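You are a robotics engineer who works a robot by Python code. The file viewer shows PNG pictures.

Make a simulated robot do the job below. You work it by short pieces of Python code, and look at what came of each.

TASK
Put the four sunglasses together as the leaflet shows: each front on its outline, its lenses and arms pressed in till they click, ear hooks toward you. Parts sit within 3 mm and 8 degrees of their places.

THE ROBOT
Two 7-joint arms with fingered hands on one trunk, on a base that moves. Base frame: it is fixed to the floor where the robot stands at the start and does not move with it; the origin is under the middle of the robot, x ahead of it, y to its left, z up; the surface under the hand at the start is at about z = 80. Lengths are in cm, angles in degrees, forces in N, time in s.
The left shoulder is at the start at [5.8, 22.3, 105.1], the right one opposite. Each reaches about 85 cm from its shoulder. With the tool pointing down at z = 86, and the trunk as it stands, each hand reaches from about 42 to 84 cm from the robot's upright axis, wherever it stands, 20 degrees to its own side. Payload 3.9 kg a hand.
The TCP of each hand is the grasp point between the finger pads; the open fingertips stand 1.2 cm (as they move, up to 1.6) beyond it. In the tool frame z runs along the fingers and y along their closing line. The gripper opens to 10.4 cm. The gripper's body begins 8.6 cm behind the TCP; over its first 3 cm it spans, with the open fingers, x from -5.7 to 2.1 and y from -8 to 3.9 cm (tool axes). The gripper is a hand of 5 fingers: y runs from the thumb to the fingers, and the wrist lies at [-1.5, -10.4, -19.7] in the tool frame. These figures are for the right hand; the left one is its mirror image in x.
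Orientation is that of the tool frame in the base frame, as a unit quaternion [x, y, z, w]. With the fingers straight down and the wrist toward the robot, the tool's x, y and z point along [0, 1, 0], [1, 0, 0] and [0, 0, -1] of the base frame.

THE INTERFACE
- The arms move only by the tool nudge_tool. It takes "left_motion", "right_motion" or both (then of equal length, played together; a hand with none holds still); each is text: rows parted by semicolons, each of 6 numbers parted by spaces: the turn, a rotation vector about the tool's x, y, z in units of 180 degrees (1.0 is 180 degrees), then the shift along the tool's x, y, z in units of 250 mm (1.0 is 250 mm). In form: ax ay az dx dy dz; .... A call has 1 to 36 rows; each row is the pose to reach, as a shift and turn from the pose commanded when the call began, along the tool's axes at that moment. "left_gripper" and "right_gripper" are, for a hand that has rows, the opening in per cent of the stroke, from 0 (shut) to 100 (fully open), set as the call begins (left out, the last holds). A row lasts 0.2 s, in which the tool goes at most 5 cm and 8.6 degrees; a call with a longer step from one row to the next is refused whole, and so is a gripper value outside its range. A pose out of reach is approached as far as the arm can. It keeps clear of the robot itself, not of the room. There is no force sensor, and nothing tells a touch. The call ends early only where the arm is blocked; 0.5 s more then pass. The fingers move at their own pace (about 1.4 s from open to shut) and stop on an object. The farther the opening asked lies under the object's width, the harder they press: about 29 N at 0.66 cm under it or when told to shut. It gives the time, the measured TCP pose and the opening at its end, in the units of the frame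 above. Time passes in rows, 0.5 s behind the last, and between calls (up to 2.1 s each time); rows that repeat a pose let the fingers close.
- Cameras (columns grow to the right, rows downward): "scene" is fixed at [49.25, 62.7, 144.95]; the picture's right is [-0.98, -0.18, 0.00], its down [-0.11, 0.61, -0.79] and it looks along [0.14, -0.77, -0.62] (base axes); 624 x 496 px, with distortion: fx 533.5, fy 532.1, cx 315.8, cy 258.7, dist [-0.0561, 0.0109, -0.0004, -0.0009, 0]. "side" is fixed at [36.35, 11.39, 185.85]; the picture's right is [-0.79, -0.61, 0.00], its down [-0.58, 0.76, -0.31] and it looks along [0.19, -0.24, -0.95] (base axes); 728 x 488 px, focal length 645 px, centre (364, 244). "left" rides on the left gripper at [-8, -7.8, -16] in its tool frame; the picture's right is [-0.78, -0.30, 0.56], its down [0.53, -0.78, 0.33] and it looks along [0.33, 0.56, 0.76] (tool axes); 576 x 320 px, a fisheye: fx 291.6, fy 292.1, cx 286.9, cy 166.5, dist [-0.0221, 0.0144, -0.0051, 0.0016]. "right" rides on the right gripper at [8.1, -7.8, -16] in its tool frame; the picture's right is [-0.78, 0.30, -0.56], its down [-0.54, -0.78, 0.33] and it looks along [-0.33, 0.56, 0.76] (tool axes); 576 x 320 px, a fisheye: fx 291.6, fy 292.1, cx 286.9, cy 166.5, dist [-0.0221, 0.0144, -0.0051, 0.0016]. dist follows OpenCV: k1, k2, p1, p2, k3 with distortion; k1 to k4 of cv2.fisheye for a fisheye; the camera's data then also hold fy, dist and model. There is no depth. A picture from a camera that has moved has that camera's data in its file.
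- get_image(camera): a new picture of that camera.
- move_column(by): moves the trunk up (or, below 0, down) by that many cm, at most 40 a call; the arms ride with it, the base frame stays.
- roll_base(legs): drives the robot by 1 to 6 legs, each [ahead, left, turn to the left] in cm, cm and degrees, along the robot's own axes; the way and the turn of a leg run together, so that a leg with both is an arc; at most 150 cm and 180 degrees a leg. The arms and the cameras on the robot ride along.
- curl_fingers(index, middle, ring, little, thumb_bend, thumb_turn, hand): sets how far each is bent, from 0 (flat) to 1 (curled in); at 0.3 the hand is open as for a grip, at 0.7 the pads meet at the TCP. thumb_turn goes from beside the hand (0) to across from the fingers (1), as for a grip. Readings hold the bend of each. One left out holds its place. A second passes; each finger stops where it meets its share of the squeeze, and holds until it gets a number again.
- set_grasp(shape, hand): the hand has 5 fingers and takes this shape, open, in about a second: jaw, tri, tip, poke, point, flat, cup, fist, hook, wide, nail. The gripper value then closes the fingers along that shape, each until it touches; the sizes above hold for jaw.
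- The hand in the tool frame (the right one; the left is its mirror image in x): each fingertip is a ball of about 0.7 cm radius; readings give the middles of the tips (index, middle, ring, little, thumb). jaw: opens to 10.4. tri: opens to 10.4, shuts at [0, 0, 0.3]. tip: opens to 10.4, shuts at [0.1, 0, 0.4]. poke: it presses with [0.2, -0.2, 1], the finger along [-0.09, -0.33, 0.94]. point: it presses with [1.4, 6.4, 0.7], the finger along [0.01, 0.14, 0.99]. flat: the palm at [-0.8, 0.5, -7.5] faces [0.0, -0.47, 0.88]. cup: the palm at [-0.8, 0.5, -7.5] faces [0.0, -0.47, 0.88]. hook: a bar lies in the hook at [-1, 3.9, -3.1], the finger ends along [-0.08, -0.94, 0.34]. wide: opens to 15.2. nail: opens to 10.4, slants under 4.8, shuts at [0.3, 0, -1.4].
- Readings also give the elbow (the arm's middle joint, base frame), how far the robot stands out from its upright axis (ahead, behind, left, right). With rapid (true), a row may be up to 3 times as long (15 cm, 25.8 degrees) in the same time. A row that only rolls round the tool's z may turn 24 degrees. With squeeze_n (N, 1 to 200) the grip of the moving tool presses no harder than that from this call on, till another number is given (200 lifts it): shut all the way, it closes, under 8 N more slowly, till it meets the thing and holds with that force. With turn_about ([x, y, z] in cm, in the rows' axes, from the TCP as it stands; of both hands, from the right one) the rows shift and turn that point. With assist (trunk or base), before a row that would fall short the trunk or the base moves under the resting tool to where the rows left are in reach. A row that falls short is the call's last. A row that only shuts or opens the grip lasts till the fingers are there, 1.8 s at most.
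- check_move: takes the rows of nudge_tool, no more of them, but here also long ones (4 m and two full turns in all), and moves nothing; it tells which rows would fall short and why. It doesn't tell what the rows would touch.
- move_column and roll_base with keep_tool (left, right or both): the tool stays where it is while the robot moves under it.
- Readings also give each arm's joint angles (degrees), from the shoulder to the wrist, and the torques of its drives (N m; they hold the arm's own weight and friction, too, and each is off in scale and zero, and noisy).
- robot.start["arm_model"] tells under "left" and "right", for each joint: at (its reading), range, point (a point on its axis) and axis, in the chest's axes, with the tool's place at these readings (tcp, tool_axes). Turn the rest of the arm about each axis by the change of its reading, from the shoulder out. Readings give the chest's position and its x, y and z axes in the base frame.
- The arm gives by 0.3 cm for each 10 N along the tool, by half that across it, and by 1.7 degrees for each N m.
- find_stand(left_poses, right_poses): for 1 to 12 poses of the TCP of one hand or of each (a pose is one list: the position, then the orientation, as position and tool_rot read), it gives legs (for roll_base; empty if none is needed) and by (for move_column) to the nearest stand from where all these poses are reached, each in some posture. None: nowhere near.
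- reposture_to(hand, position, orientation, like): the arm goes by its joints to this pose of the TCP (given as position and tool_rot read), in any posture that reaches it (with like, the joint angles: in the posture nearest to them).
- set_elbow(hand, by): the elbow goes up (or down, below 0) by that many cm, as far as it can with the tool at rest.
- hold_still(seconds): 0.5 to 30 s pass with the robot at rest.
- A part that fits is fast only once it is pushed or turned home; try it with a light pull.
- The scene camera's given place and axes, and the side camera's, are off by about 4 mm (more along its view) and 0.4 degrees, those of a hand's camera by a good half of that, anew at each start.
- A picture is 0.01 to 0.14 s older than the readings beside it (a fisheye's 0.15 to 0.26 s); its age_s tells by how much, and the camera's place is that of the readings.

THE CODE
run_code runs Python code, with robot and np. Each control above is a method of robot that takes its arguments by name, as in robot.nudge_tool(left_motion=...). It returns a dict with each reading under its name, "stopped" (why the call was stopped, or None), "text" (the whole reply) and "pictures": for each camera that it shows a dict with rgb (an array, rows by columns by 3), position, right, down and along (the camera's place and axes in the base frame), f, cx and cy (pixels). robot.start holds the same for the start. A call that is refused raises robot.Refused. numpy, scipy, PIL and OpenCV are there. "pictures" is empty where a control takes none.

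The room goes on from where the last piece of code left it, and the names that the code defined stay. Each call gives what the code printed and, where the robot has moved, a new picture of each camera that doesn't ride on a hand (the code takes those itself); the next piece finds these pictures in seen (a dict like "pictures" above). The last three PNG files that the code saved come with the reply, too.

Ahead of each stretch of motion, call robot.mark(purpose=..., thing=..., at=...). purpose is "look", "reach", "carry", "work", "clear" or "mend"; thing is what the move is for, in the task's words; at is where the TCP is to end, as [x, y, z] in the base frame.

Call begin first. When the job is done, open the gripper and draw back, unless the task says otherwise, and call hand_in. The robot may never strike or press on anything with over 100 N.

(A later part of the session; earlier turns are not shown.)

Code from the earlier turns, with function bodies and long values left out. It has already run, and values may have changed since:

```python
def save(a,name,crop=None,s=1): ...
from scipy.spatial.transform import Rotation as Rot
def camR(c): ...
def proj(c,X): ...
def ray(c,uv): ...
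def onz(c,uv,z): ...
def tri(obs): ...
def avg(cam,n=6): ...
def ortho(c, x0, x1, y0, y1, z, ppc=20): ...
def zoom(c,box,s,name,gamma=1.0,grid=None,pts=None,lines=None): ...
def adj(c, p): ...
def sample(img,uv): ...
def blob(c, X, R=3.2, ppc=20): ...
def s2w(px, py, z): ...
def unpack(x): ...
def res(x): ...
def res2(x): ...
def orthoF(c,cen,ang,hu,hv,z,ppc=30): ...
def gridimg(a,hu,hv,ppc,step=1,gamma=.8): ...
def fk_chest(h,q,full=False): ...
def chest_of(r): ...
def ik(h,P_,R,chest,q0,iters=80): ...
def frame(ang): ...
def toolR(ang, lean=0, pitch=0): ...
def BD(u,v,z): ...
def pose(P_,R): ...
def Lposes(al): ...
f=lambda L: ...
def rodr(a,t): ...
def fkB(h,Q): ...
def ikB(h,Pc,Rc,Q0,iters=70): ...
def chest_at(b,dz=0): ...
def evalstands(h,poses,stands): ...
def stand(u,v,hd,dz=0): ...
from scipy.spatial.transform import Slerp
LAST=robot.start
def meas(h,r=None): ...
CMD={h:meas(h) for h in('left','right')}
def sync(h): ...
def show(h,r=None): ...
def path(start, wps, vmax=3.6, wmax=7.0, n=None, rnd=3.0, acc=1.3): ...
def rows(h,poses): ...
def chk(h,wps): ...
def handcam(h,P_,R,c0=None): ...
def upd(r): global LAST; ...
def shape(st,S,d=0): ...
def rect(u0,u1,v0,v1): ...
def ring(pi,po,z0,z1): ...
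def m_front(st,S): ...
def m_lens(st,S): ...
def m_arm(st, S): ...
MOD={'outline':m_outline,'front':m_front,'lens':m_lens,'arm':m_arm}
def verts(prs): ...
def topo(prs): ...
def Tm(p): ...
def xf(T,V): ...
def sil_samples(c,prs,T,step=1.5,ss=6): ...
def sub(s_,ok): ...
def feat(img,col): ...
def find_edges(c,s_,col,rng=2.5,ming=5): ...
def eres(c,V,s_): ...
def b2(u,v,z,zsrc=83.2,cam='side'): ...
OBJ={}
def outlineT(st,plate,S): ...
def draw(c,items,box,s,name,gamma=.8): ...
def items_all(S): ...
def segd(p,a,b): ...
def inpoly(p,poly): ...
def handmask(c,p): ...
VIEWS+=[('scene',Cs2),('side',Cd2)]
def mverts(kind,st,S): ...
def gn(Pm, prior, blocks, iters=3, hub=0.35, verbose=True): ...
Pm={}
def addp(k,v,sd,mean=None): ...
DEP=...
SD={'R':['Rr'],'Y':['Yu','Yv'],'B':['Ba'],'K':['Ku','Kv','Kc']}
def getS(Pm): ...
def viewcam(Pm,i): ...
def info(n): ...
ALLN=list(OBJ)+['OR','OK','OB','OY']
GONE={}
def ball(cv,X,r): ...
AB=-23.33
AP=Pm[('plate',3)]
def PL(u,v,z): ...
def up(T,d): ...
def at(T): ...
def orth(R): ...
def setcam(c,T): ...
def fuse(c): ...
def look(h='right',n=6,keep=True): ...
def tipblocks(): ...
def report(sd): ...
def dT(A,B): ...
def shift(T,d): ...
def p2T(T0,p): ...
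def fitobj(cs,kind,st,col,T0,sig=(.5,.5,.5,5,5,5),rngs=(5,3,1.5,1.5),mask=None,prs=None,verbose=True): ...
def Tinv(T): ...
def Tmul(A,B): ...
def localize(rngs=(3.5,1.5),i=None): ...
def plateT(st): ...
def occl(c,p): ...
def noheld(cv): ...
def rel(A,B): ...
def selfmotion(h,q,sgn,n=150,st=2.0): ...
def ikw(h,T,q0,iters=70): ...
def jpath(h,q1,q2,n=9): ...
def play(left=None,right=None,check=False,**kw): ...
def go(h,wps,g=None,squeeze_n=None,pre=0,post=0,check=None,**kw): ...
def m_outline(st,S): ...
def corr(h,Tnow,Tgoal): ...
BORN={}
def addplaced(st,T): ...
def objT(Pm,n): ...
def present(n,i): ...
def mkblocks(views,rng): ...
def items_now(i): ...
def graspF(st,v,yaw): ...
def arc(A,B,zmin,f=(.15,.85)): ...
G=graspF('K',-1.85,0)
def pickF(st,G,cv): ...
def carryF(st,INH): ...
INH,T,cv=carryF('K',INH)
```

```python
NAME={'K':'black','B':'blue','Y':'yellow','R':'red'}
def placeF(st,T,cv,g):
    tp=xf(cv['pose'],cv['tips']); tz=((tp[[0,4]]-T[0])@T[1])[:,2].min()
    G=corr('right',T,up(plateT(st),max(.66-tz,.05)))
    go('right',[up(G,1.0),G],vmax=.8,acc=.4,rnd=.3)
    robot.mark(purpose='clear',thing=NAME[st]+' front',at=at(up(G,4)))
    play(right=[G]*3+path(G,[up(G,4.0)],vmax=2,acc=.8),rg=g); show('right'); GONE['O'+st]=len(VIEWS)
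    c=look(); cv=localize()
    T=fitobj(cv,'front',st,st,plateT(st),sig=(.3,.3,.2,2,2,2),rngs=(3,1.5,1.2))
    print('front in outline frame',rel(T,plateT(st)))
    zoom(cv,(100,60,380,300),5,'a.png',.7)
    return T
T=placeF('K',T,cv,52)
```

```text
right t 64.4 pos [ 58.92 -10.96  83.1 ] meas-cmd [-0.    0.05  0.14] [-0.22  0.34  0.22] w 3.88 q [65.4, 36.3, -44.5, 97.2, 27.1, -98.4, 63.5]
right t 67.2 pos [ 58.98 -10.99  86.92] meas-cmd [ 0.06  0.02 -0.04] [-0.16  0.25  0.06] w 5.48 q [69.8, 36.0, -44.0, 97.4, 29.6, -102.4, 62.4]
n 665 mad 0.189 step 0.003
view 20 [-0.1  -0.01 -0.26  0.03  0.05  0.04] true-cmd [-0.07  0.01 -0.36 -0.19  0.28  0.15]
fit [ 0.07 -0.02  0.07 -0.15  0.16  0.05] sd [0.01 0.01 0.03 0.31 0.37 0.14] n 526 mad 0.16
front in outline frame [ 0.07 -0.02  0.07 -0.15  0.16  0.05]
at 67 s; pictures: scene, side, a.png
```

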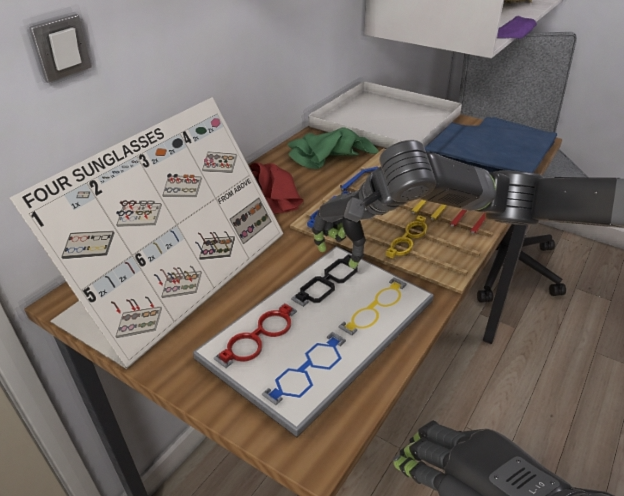

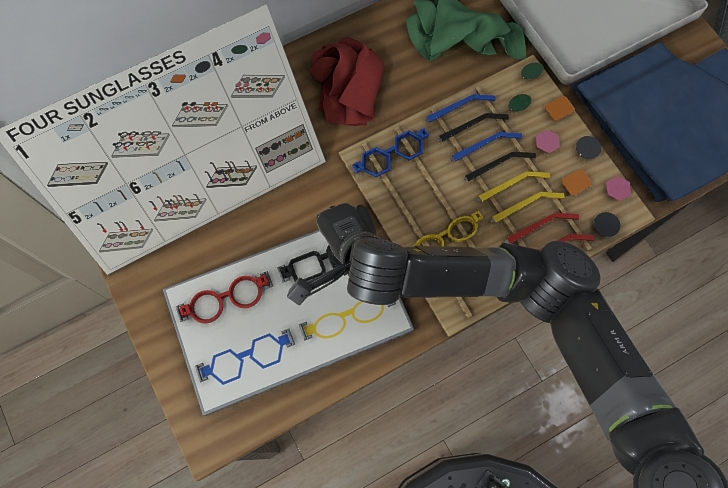

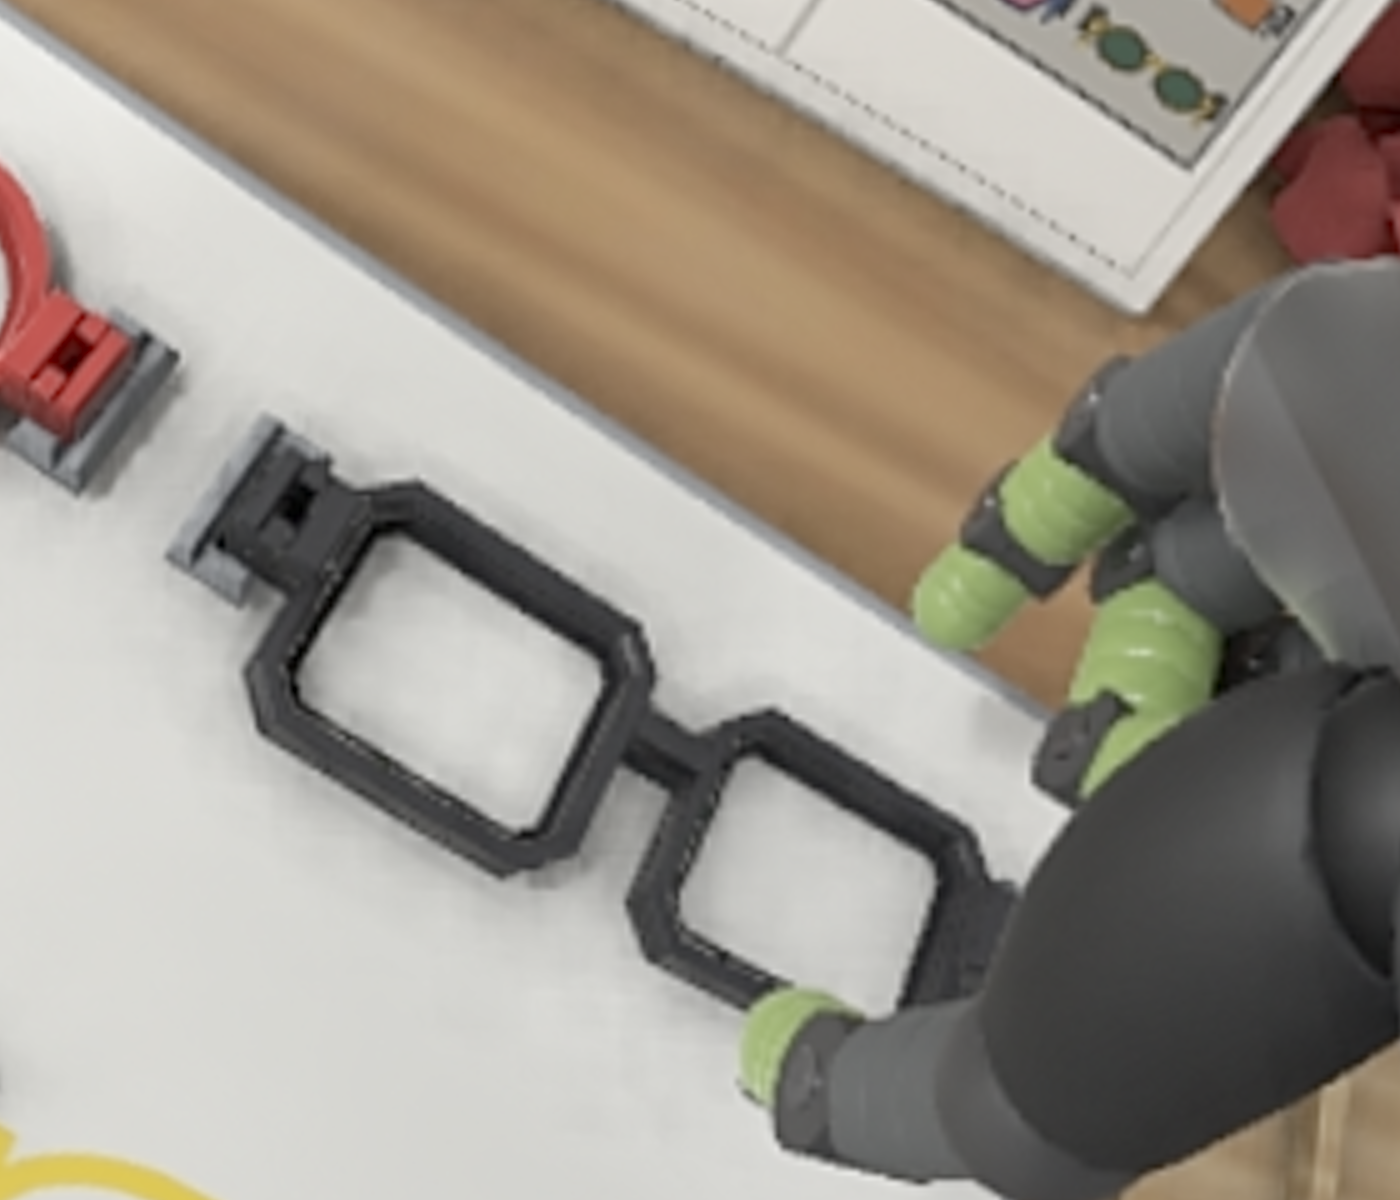

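```python
addplaced('K',T)
G=graspF('B',-2.0,0)
robot.mark(purpose='reach',thing='blue front',at=at(G))
go('right',arc(CMD['right'],up(G,2.5),86.5),g=57,acc=.9,rnd=4)
c=look(); cv=localize()
T=fitobj(cv,'front','B','B',objT(Pm,'fB'),sig=(.3,.3,.02,.2,.2,2),rngs=(3,1.5,1.2))
draw(cv,items_now(len(VIEWS)-1),(40,40,380,320),4.3,'a.png')
gridimg(orthoF(cv,T[0],AB,6,9,T[0][2],70),6,9,70).save('b.png')
```

```text
right t 70.6 pos [ 62.07 -33.58  85.11] meas-cmd [0.02 0.07 0.09] [-0.19  0.18  0.17] w 5.88 q [67.9, 51.8, -35.6, 72.9, 43.2, -76.1, 28.9]
n 538 mad 0.323 step 0.005
view 21 [-0.03  0.02 -0.02 -0.    0.02 -0.01] true-cmd [-0.04  0.06 -0.03 -0.2   0.16  0.21]
fit [-0.01 -0.   -0.01  0.1  -0.24 -0.17] sd [0.01 0.   0.01 0.14 0.16 0.07] n 548 mad 0.19
at 71 s; pictures: scene, side, a.png, b.png
```

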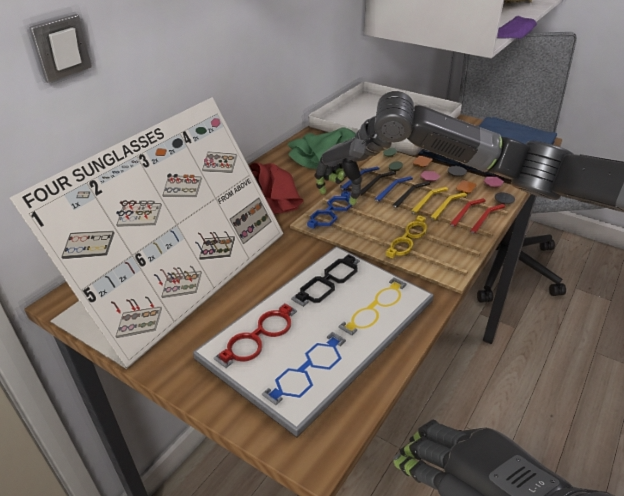

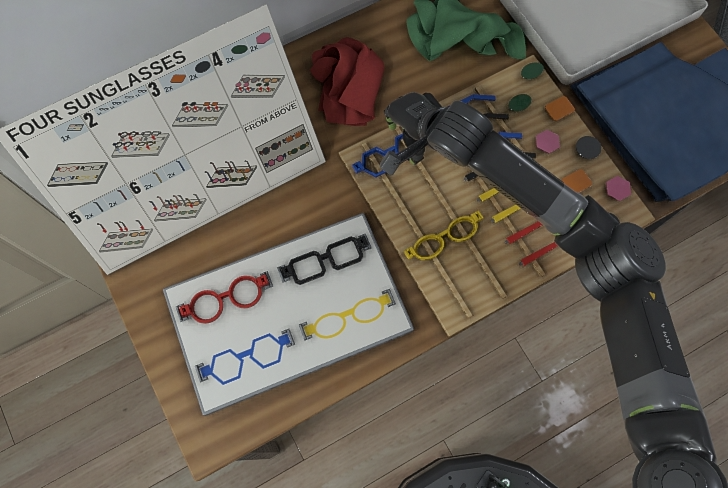

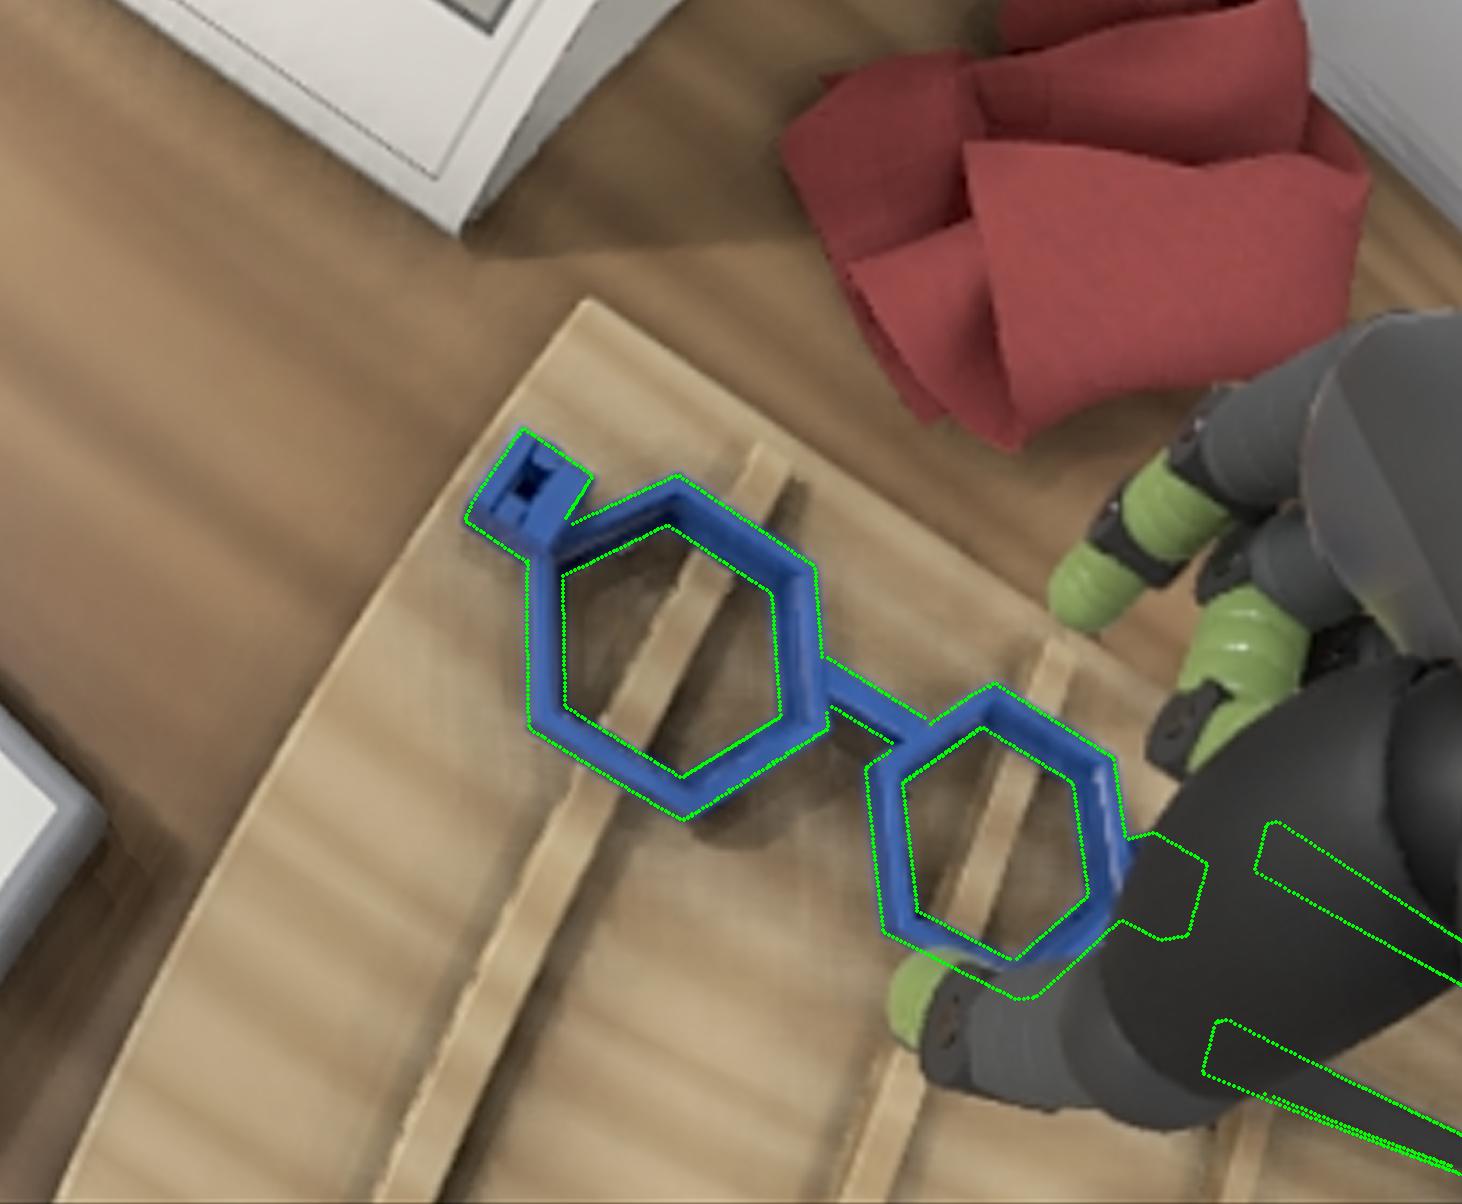

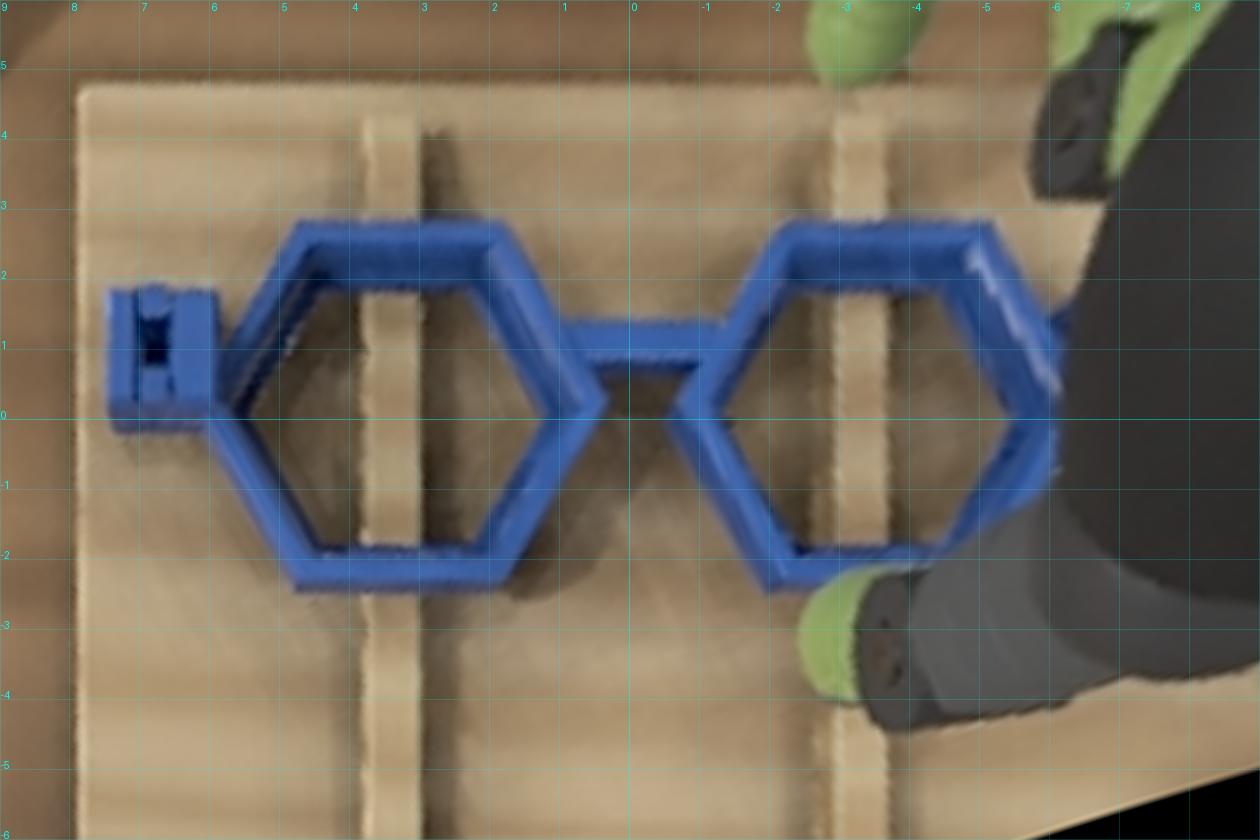

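```python
G=graspF('B',-2.05,0)
INH=pickF('B',G,cv)
INH,T,cv=carryF('B',INH)
```

```text
right t 71.9 pos [ 62.05 -33.72  82.66] meas-cmd [-0.03  0.04  0.11] [-0.13 -0.04 -0.03] w 5.88 q [64.8, 51.9, -35.4, 73.0, 42.4, -73.0, 30.3]
right t 73.5 pos [ 62.05 -33.74  82.63] meas-cmd [-0.03  0.02  0.08] [-0.13 -0.04 -0.03] w 4.23 q [64.8, 51.9, -35.4, 73.0, 42.4, -73.0, 30.3]
[[0.02, 2.84, 0.43], [-0.87, -0.45, -5.4], [-2.46, -0.72, -6.13], [-3.58, -0.78, -6.63], [0.0, -2.96, 0.31]]
right t 78.4 pos [58.84  9.35 84.76] meas-cmd [ 0.   -0.12  0.02] [-0.27  0.2   0.3 ] w 4.23 q [80.2, 11.2, -63.8, 84.6, 27.3, -108.2, 81.7]
n 554 mad 0.167 step 0.003
view 22 [-0.03  0.21 -0.08  0.07  0.04 -0.11] true-cmd [-0.1   0.05 -0.1  -0.24  0.22  0.21]
fit [-0.1   0.03 -0.06 -1.87 -1.03 -0.28] sd [0.01 0.   0.02 0.19 0.27 0.09] n 514 mad 0.16
front in outline frame [-0.22  0.01  2.03 -2.18 -0.96 -0.07] tips in front frame [[3.03, -2.05, 0.25], [-2.77, -2.1, 0.35]]
at 78 s; pictures: scene, side, a.png
```

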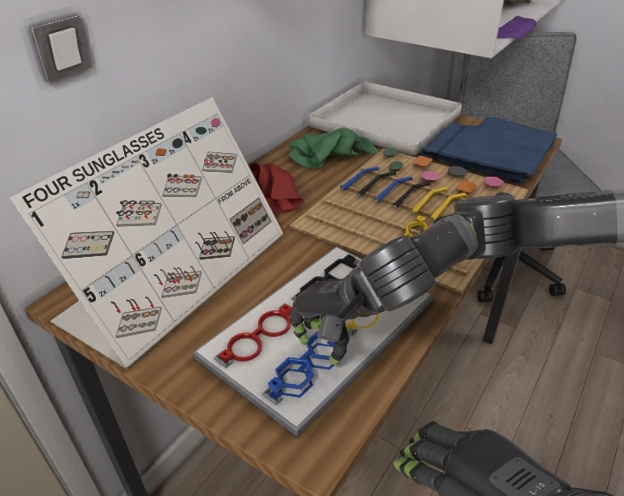

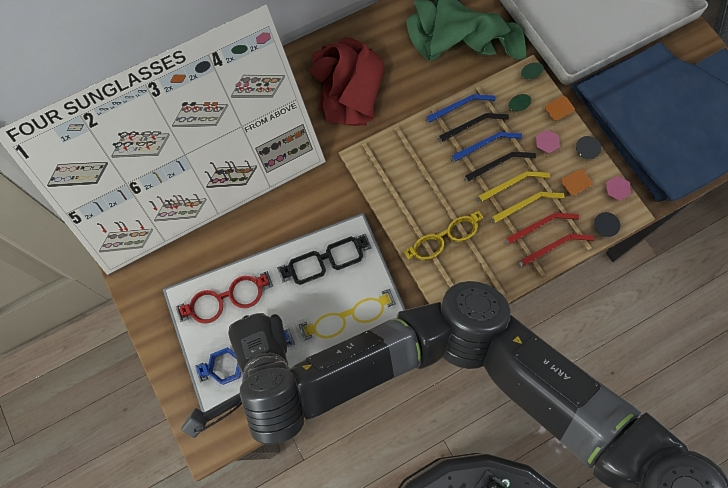

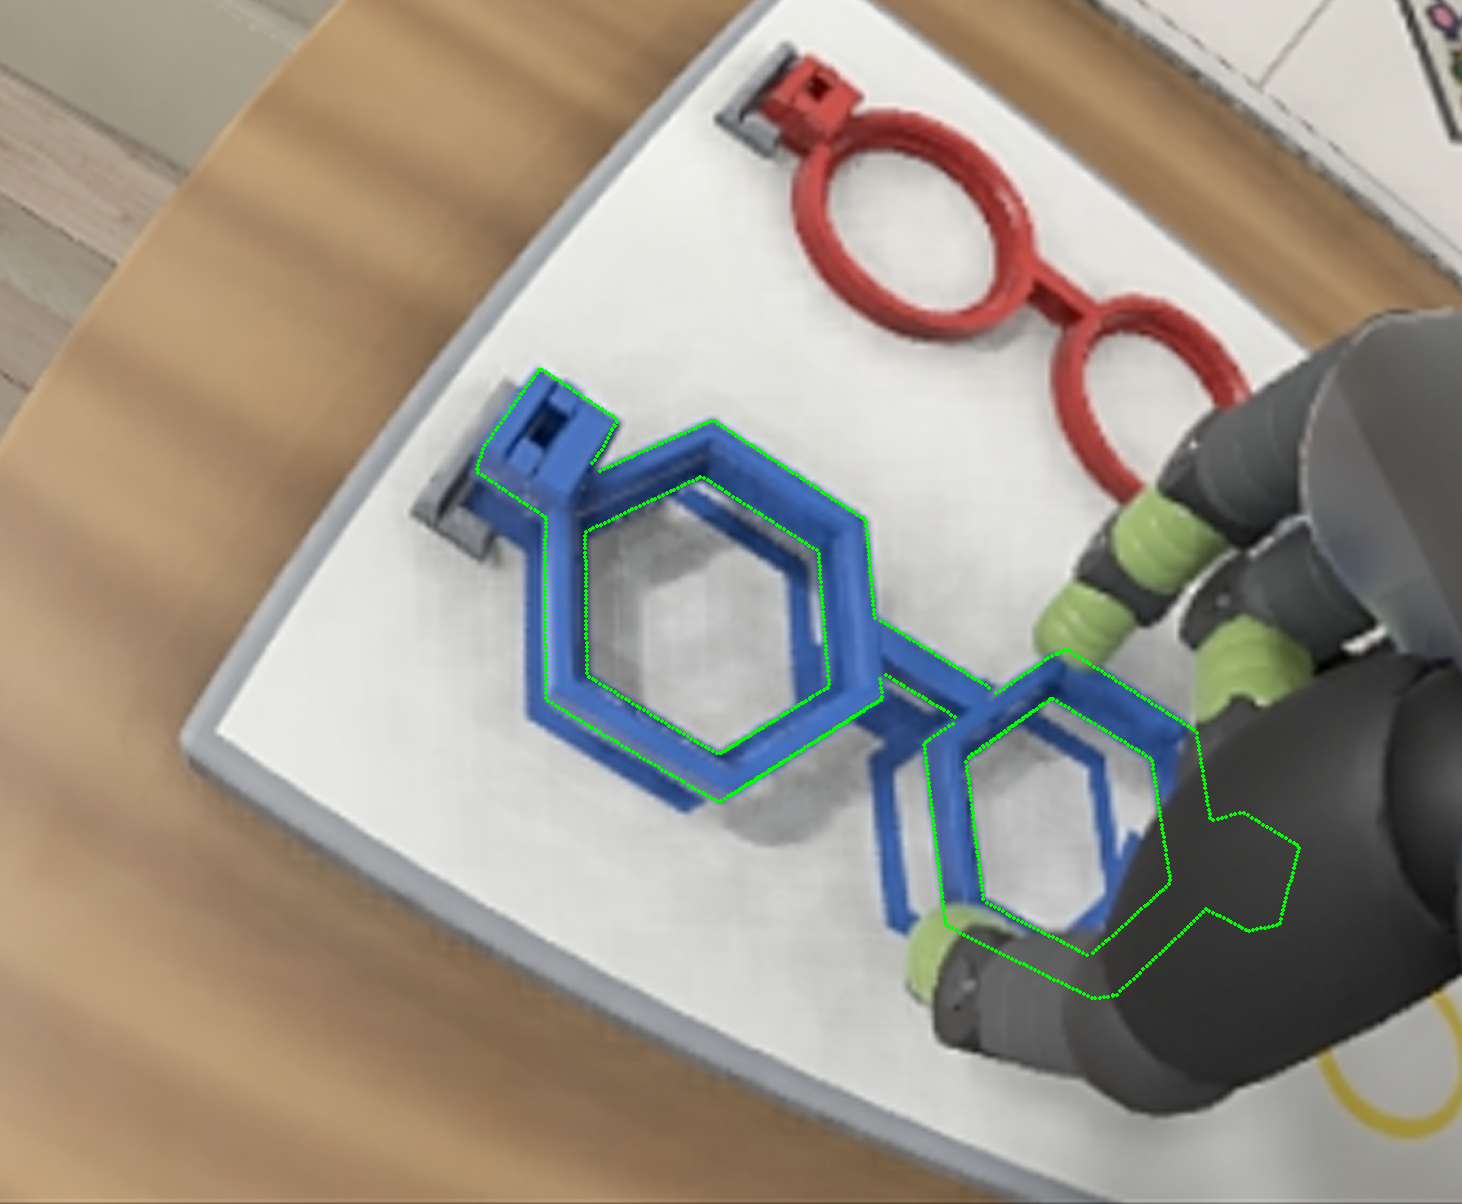

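```python
T=placeF('B',T,cv,57)
```

```text
right t 79.7 pos [58.8   9.26 83.08] meas-cmd [-0.22 -0.05  0.05] [-0.26  0.25 -0.06] w 4.23 q [79.9, 13.3, -66.3, 85.3, 29.9, -104.4, 85.3]
right t 82.7 pos [59.05  9.49 87.08] meas-cmd [0.03 0.18 0.05] [-0.16  0.3  -0.16] w 6.04 q [83.5, 12.2, -63.8, 85.1, 31.7, -108.2, 83.3]
n 400 mad 0.193 step 0.001
view 23 [-0.06 -0.02  0.03  0.06  0.07 -0.09] true-cmd [-0.13  0.1   0.09 -0.13  0.32 -0.18]
fit [-0.   -0.06  0.05  0.81 -2.75  0.19] sd [0.01 0.   0.02 0.24 0.36 0.09] n 578 mad 0.18
front in outline frame [-0.   -0.06  0.05  0.81 -2.75  0.19]
at 83 s; pictures: scene, side, a.png
```

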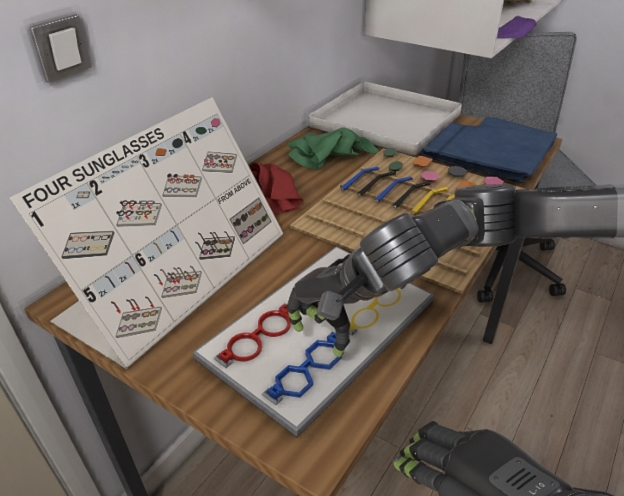

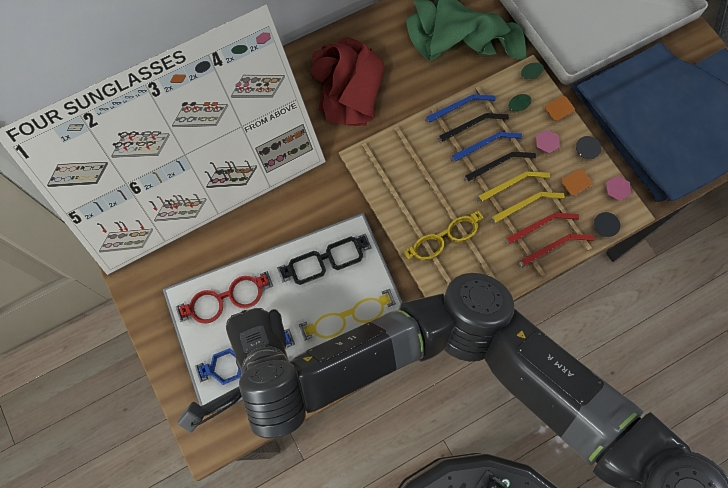

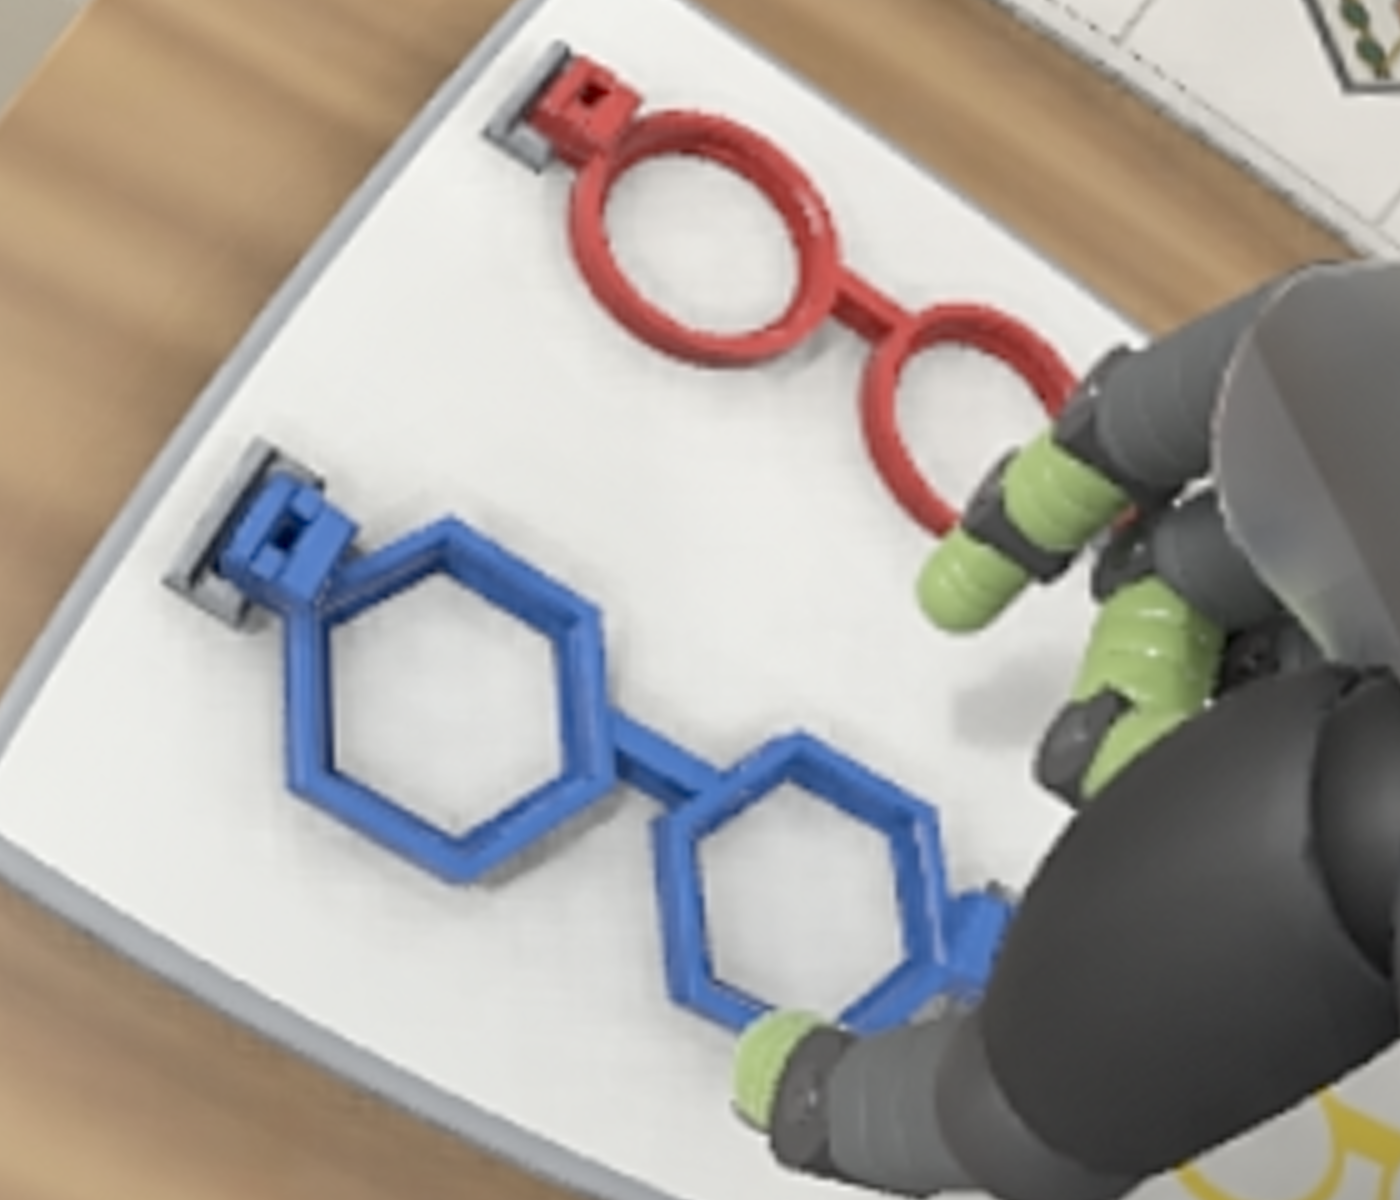

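```python
addplaced('B',T)
G=graspF('Y',-3.3,28)
robot.mark(purpose='reach',thing='yellow front',at=at(G))
go('right',arc(CMD['right'],up(G,2.5),87),g=51,acc=.9,rnd=4)
c=look(); cv=localize()
T=fitobj(cv,'front','Y','Y',objT(Pm,'fY'),sig=(.3,.3,.02,.2,.2,2),rngs=(3,1.5,1.2))
def fixedcam(k,n=3):
    c=avg(k,n); c['name']=k; return adj(c,[Pm[(k,j)] for j in range(6)])
cs,cd=fixedcam('scene'),fixedcam('side'); cl=look('left',8); cl['skip']=['fY','fB','fK']+['a%d'%i for i in range(8)]; cl=localize()
for st in 'RKB':
    print(st); fitobj([cs,cd],'front',st,st,plateT(st),sig=(.3,.3,.2,2,2,2),rngs=(2,1.2)); fitobj([cl],'front',st,st,plateT(st),sig=(.3,.1,.2,2,2,2),rngs=(2,1.2))
zoom(cs,(215,270,365,410),9,'a.png',.8)
zoom(cl,(255,50,375,150),11,'b.png',.8)
draw(cv,items_now(len(VIEWS)-2),(40,40,380,320),4.3,'c.png')
```

```text
right t 87.1 pos [ 45.13 -27.85  85.2 ] meas-cmd [ 0.03 -0.09  0.18] [-0.14  0.08  0.11] w 5.27 q [56.7, 89.9, -47.5, 112.8, 75.7, -53.6, 22.9]
n 806 mad 0.441 step 0.005
view 24 [ 0.01 -0.03 -0.01  0.06 -0.01  0.01] true-cmd [ 0.03 -0.09  0.13  0.02  0.01  0.06]
fit [-0.01 -0.   -0.01 -0.15  0.1  -0.51] sd [0.01 0.01 0.02 0.16 0.16 0.1 ] n 537 mad 0.43
n 627 mad 0.252 step 0.001
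view 25 [-0.12 -0.01 -0.02 -0.05  0.01 -0.04] true-cmd [ 0.01 -0.19  0.14 -0.07  0.15 -0.16]
R
fit [ 0.01 -0.04  0.03 -0.65 -1.01 -0.52] sd [0.01 0.01 0.01 0.19 0.34 0.11] n 883 mad 0.15
fit [ 0.04 -0.06 -0.04 -0.54 -0.3  -1.06] sd [0.16 0.03 0.08 0.42 0.37 0.84] n 228 mad 0.19
K
fit [ 0.06 -0.05  0.03 -0.17 -2.6  -0.02] sd [0.01 0.01 0.02 0.2  0.42 0.11] n 756 mad 0.14
fit [ 0.06 -0.02  0.01 -0.45 -0.84 -0.68] sd [0.15 0.07 0.08 0.36 0.41 0.7 ] n 184 mad 0.13
B
fit [-0.02 -0.02  0.11 -0.53 -1.14 -0.16] sd [0.01 0.01 0.01 0.18 0.38 0.09] n 939 mad 0.23
fit [-0.02 -0.03  0.05 -0.92 -0.17 -1.36] sd [0.1  0.02 0.07 0.34 0.33 0.54] n 259 mad 0.15
at 87 s; pictures: scene, side, a.png, b.png, c.png
```

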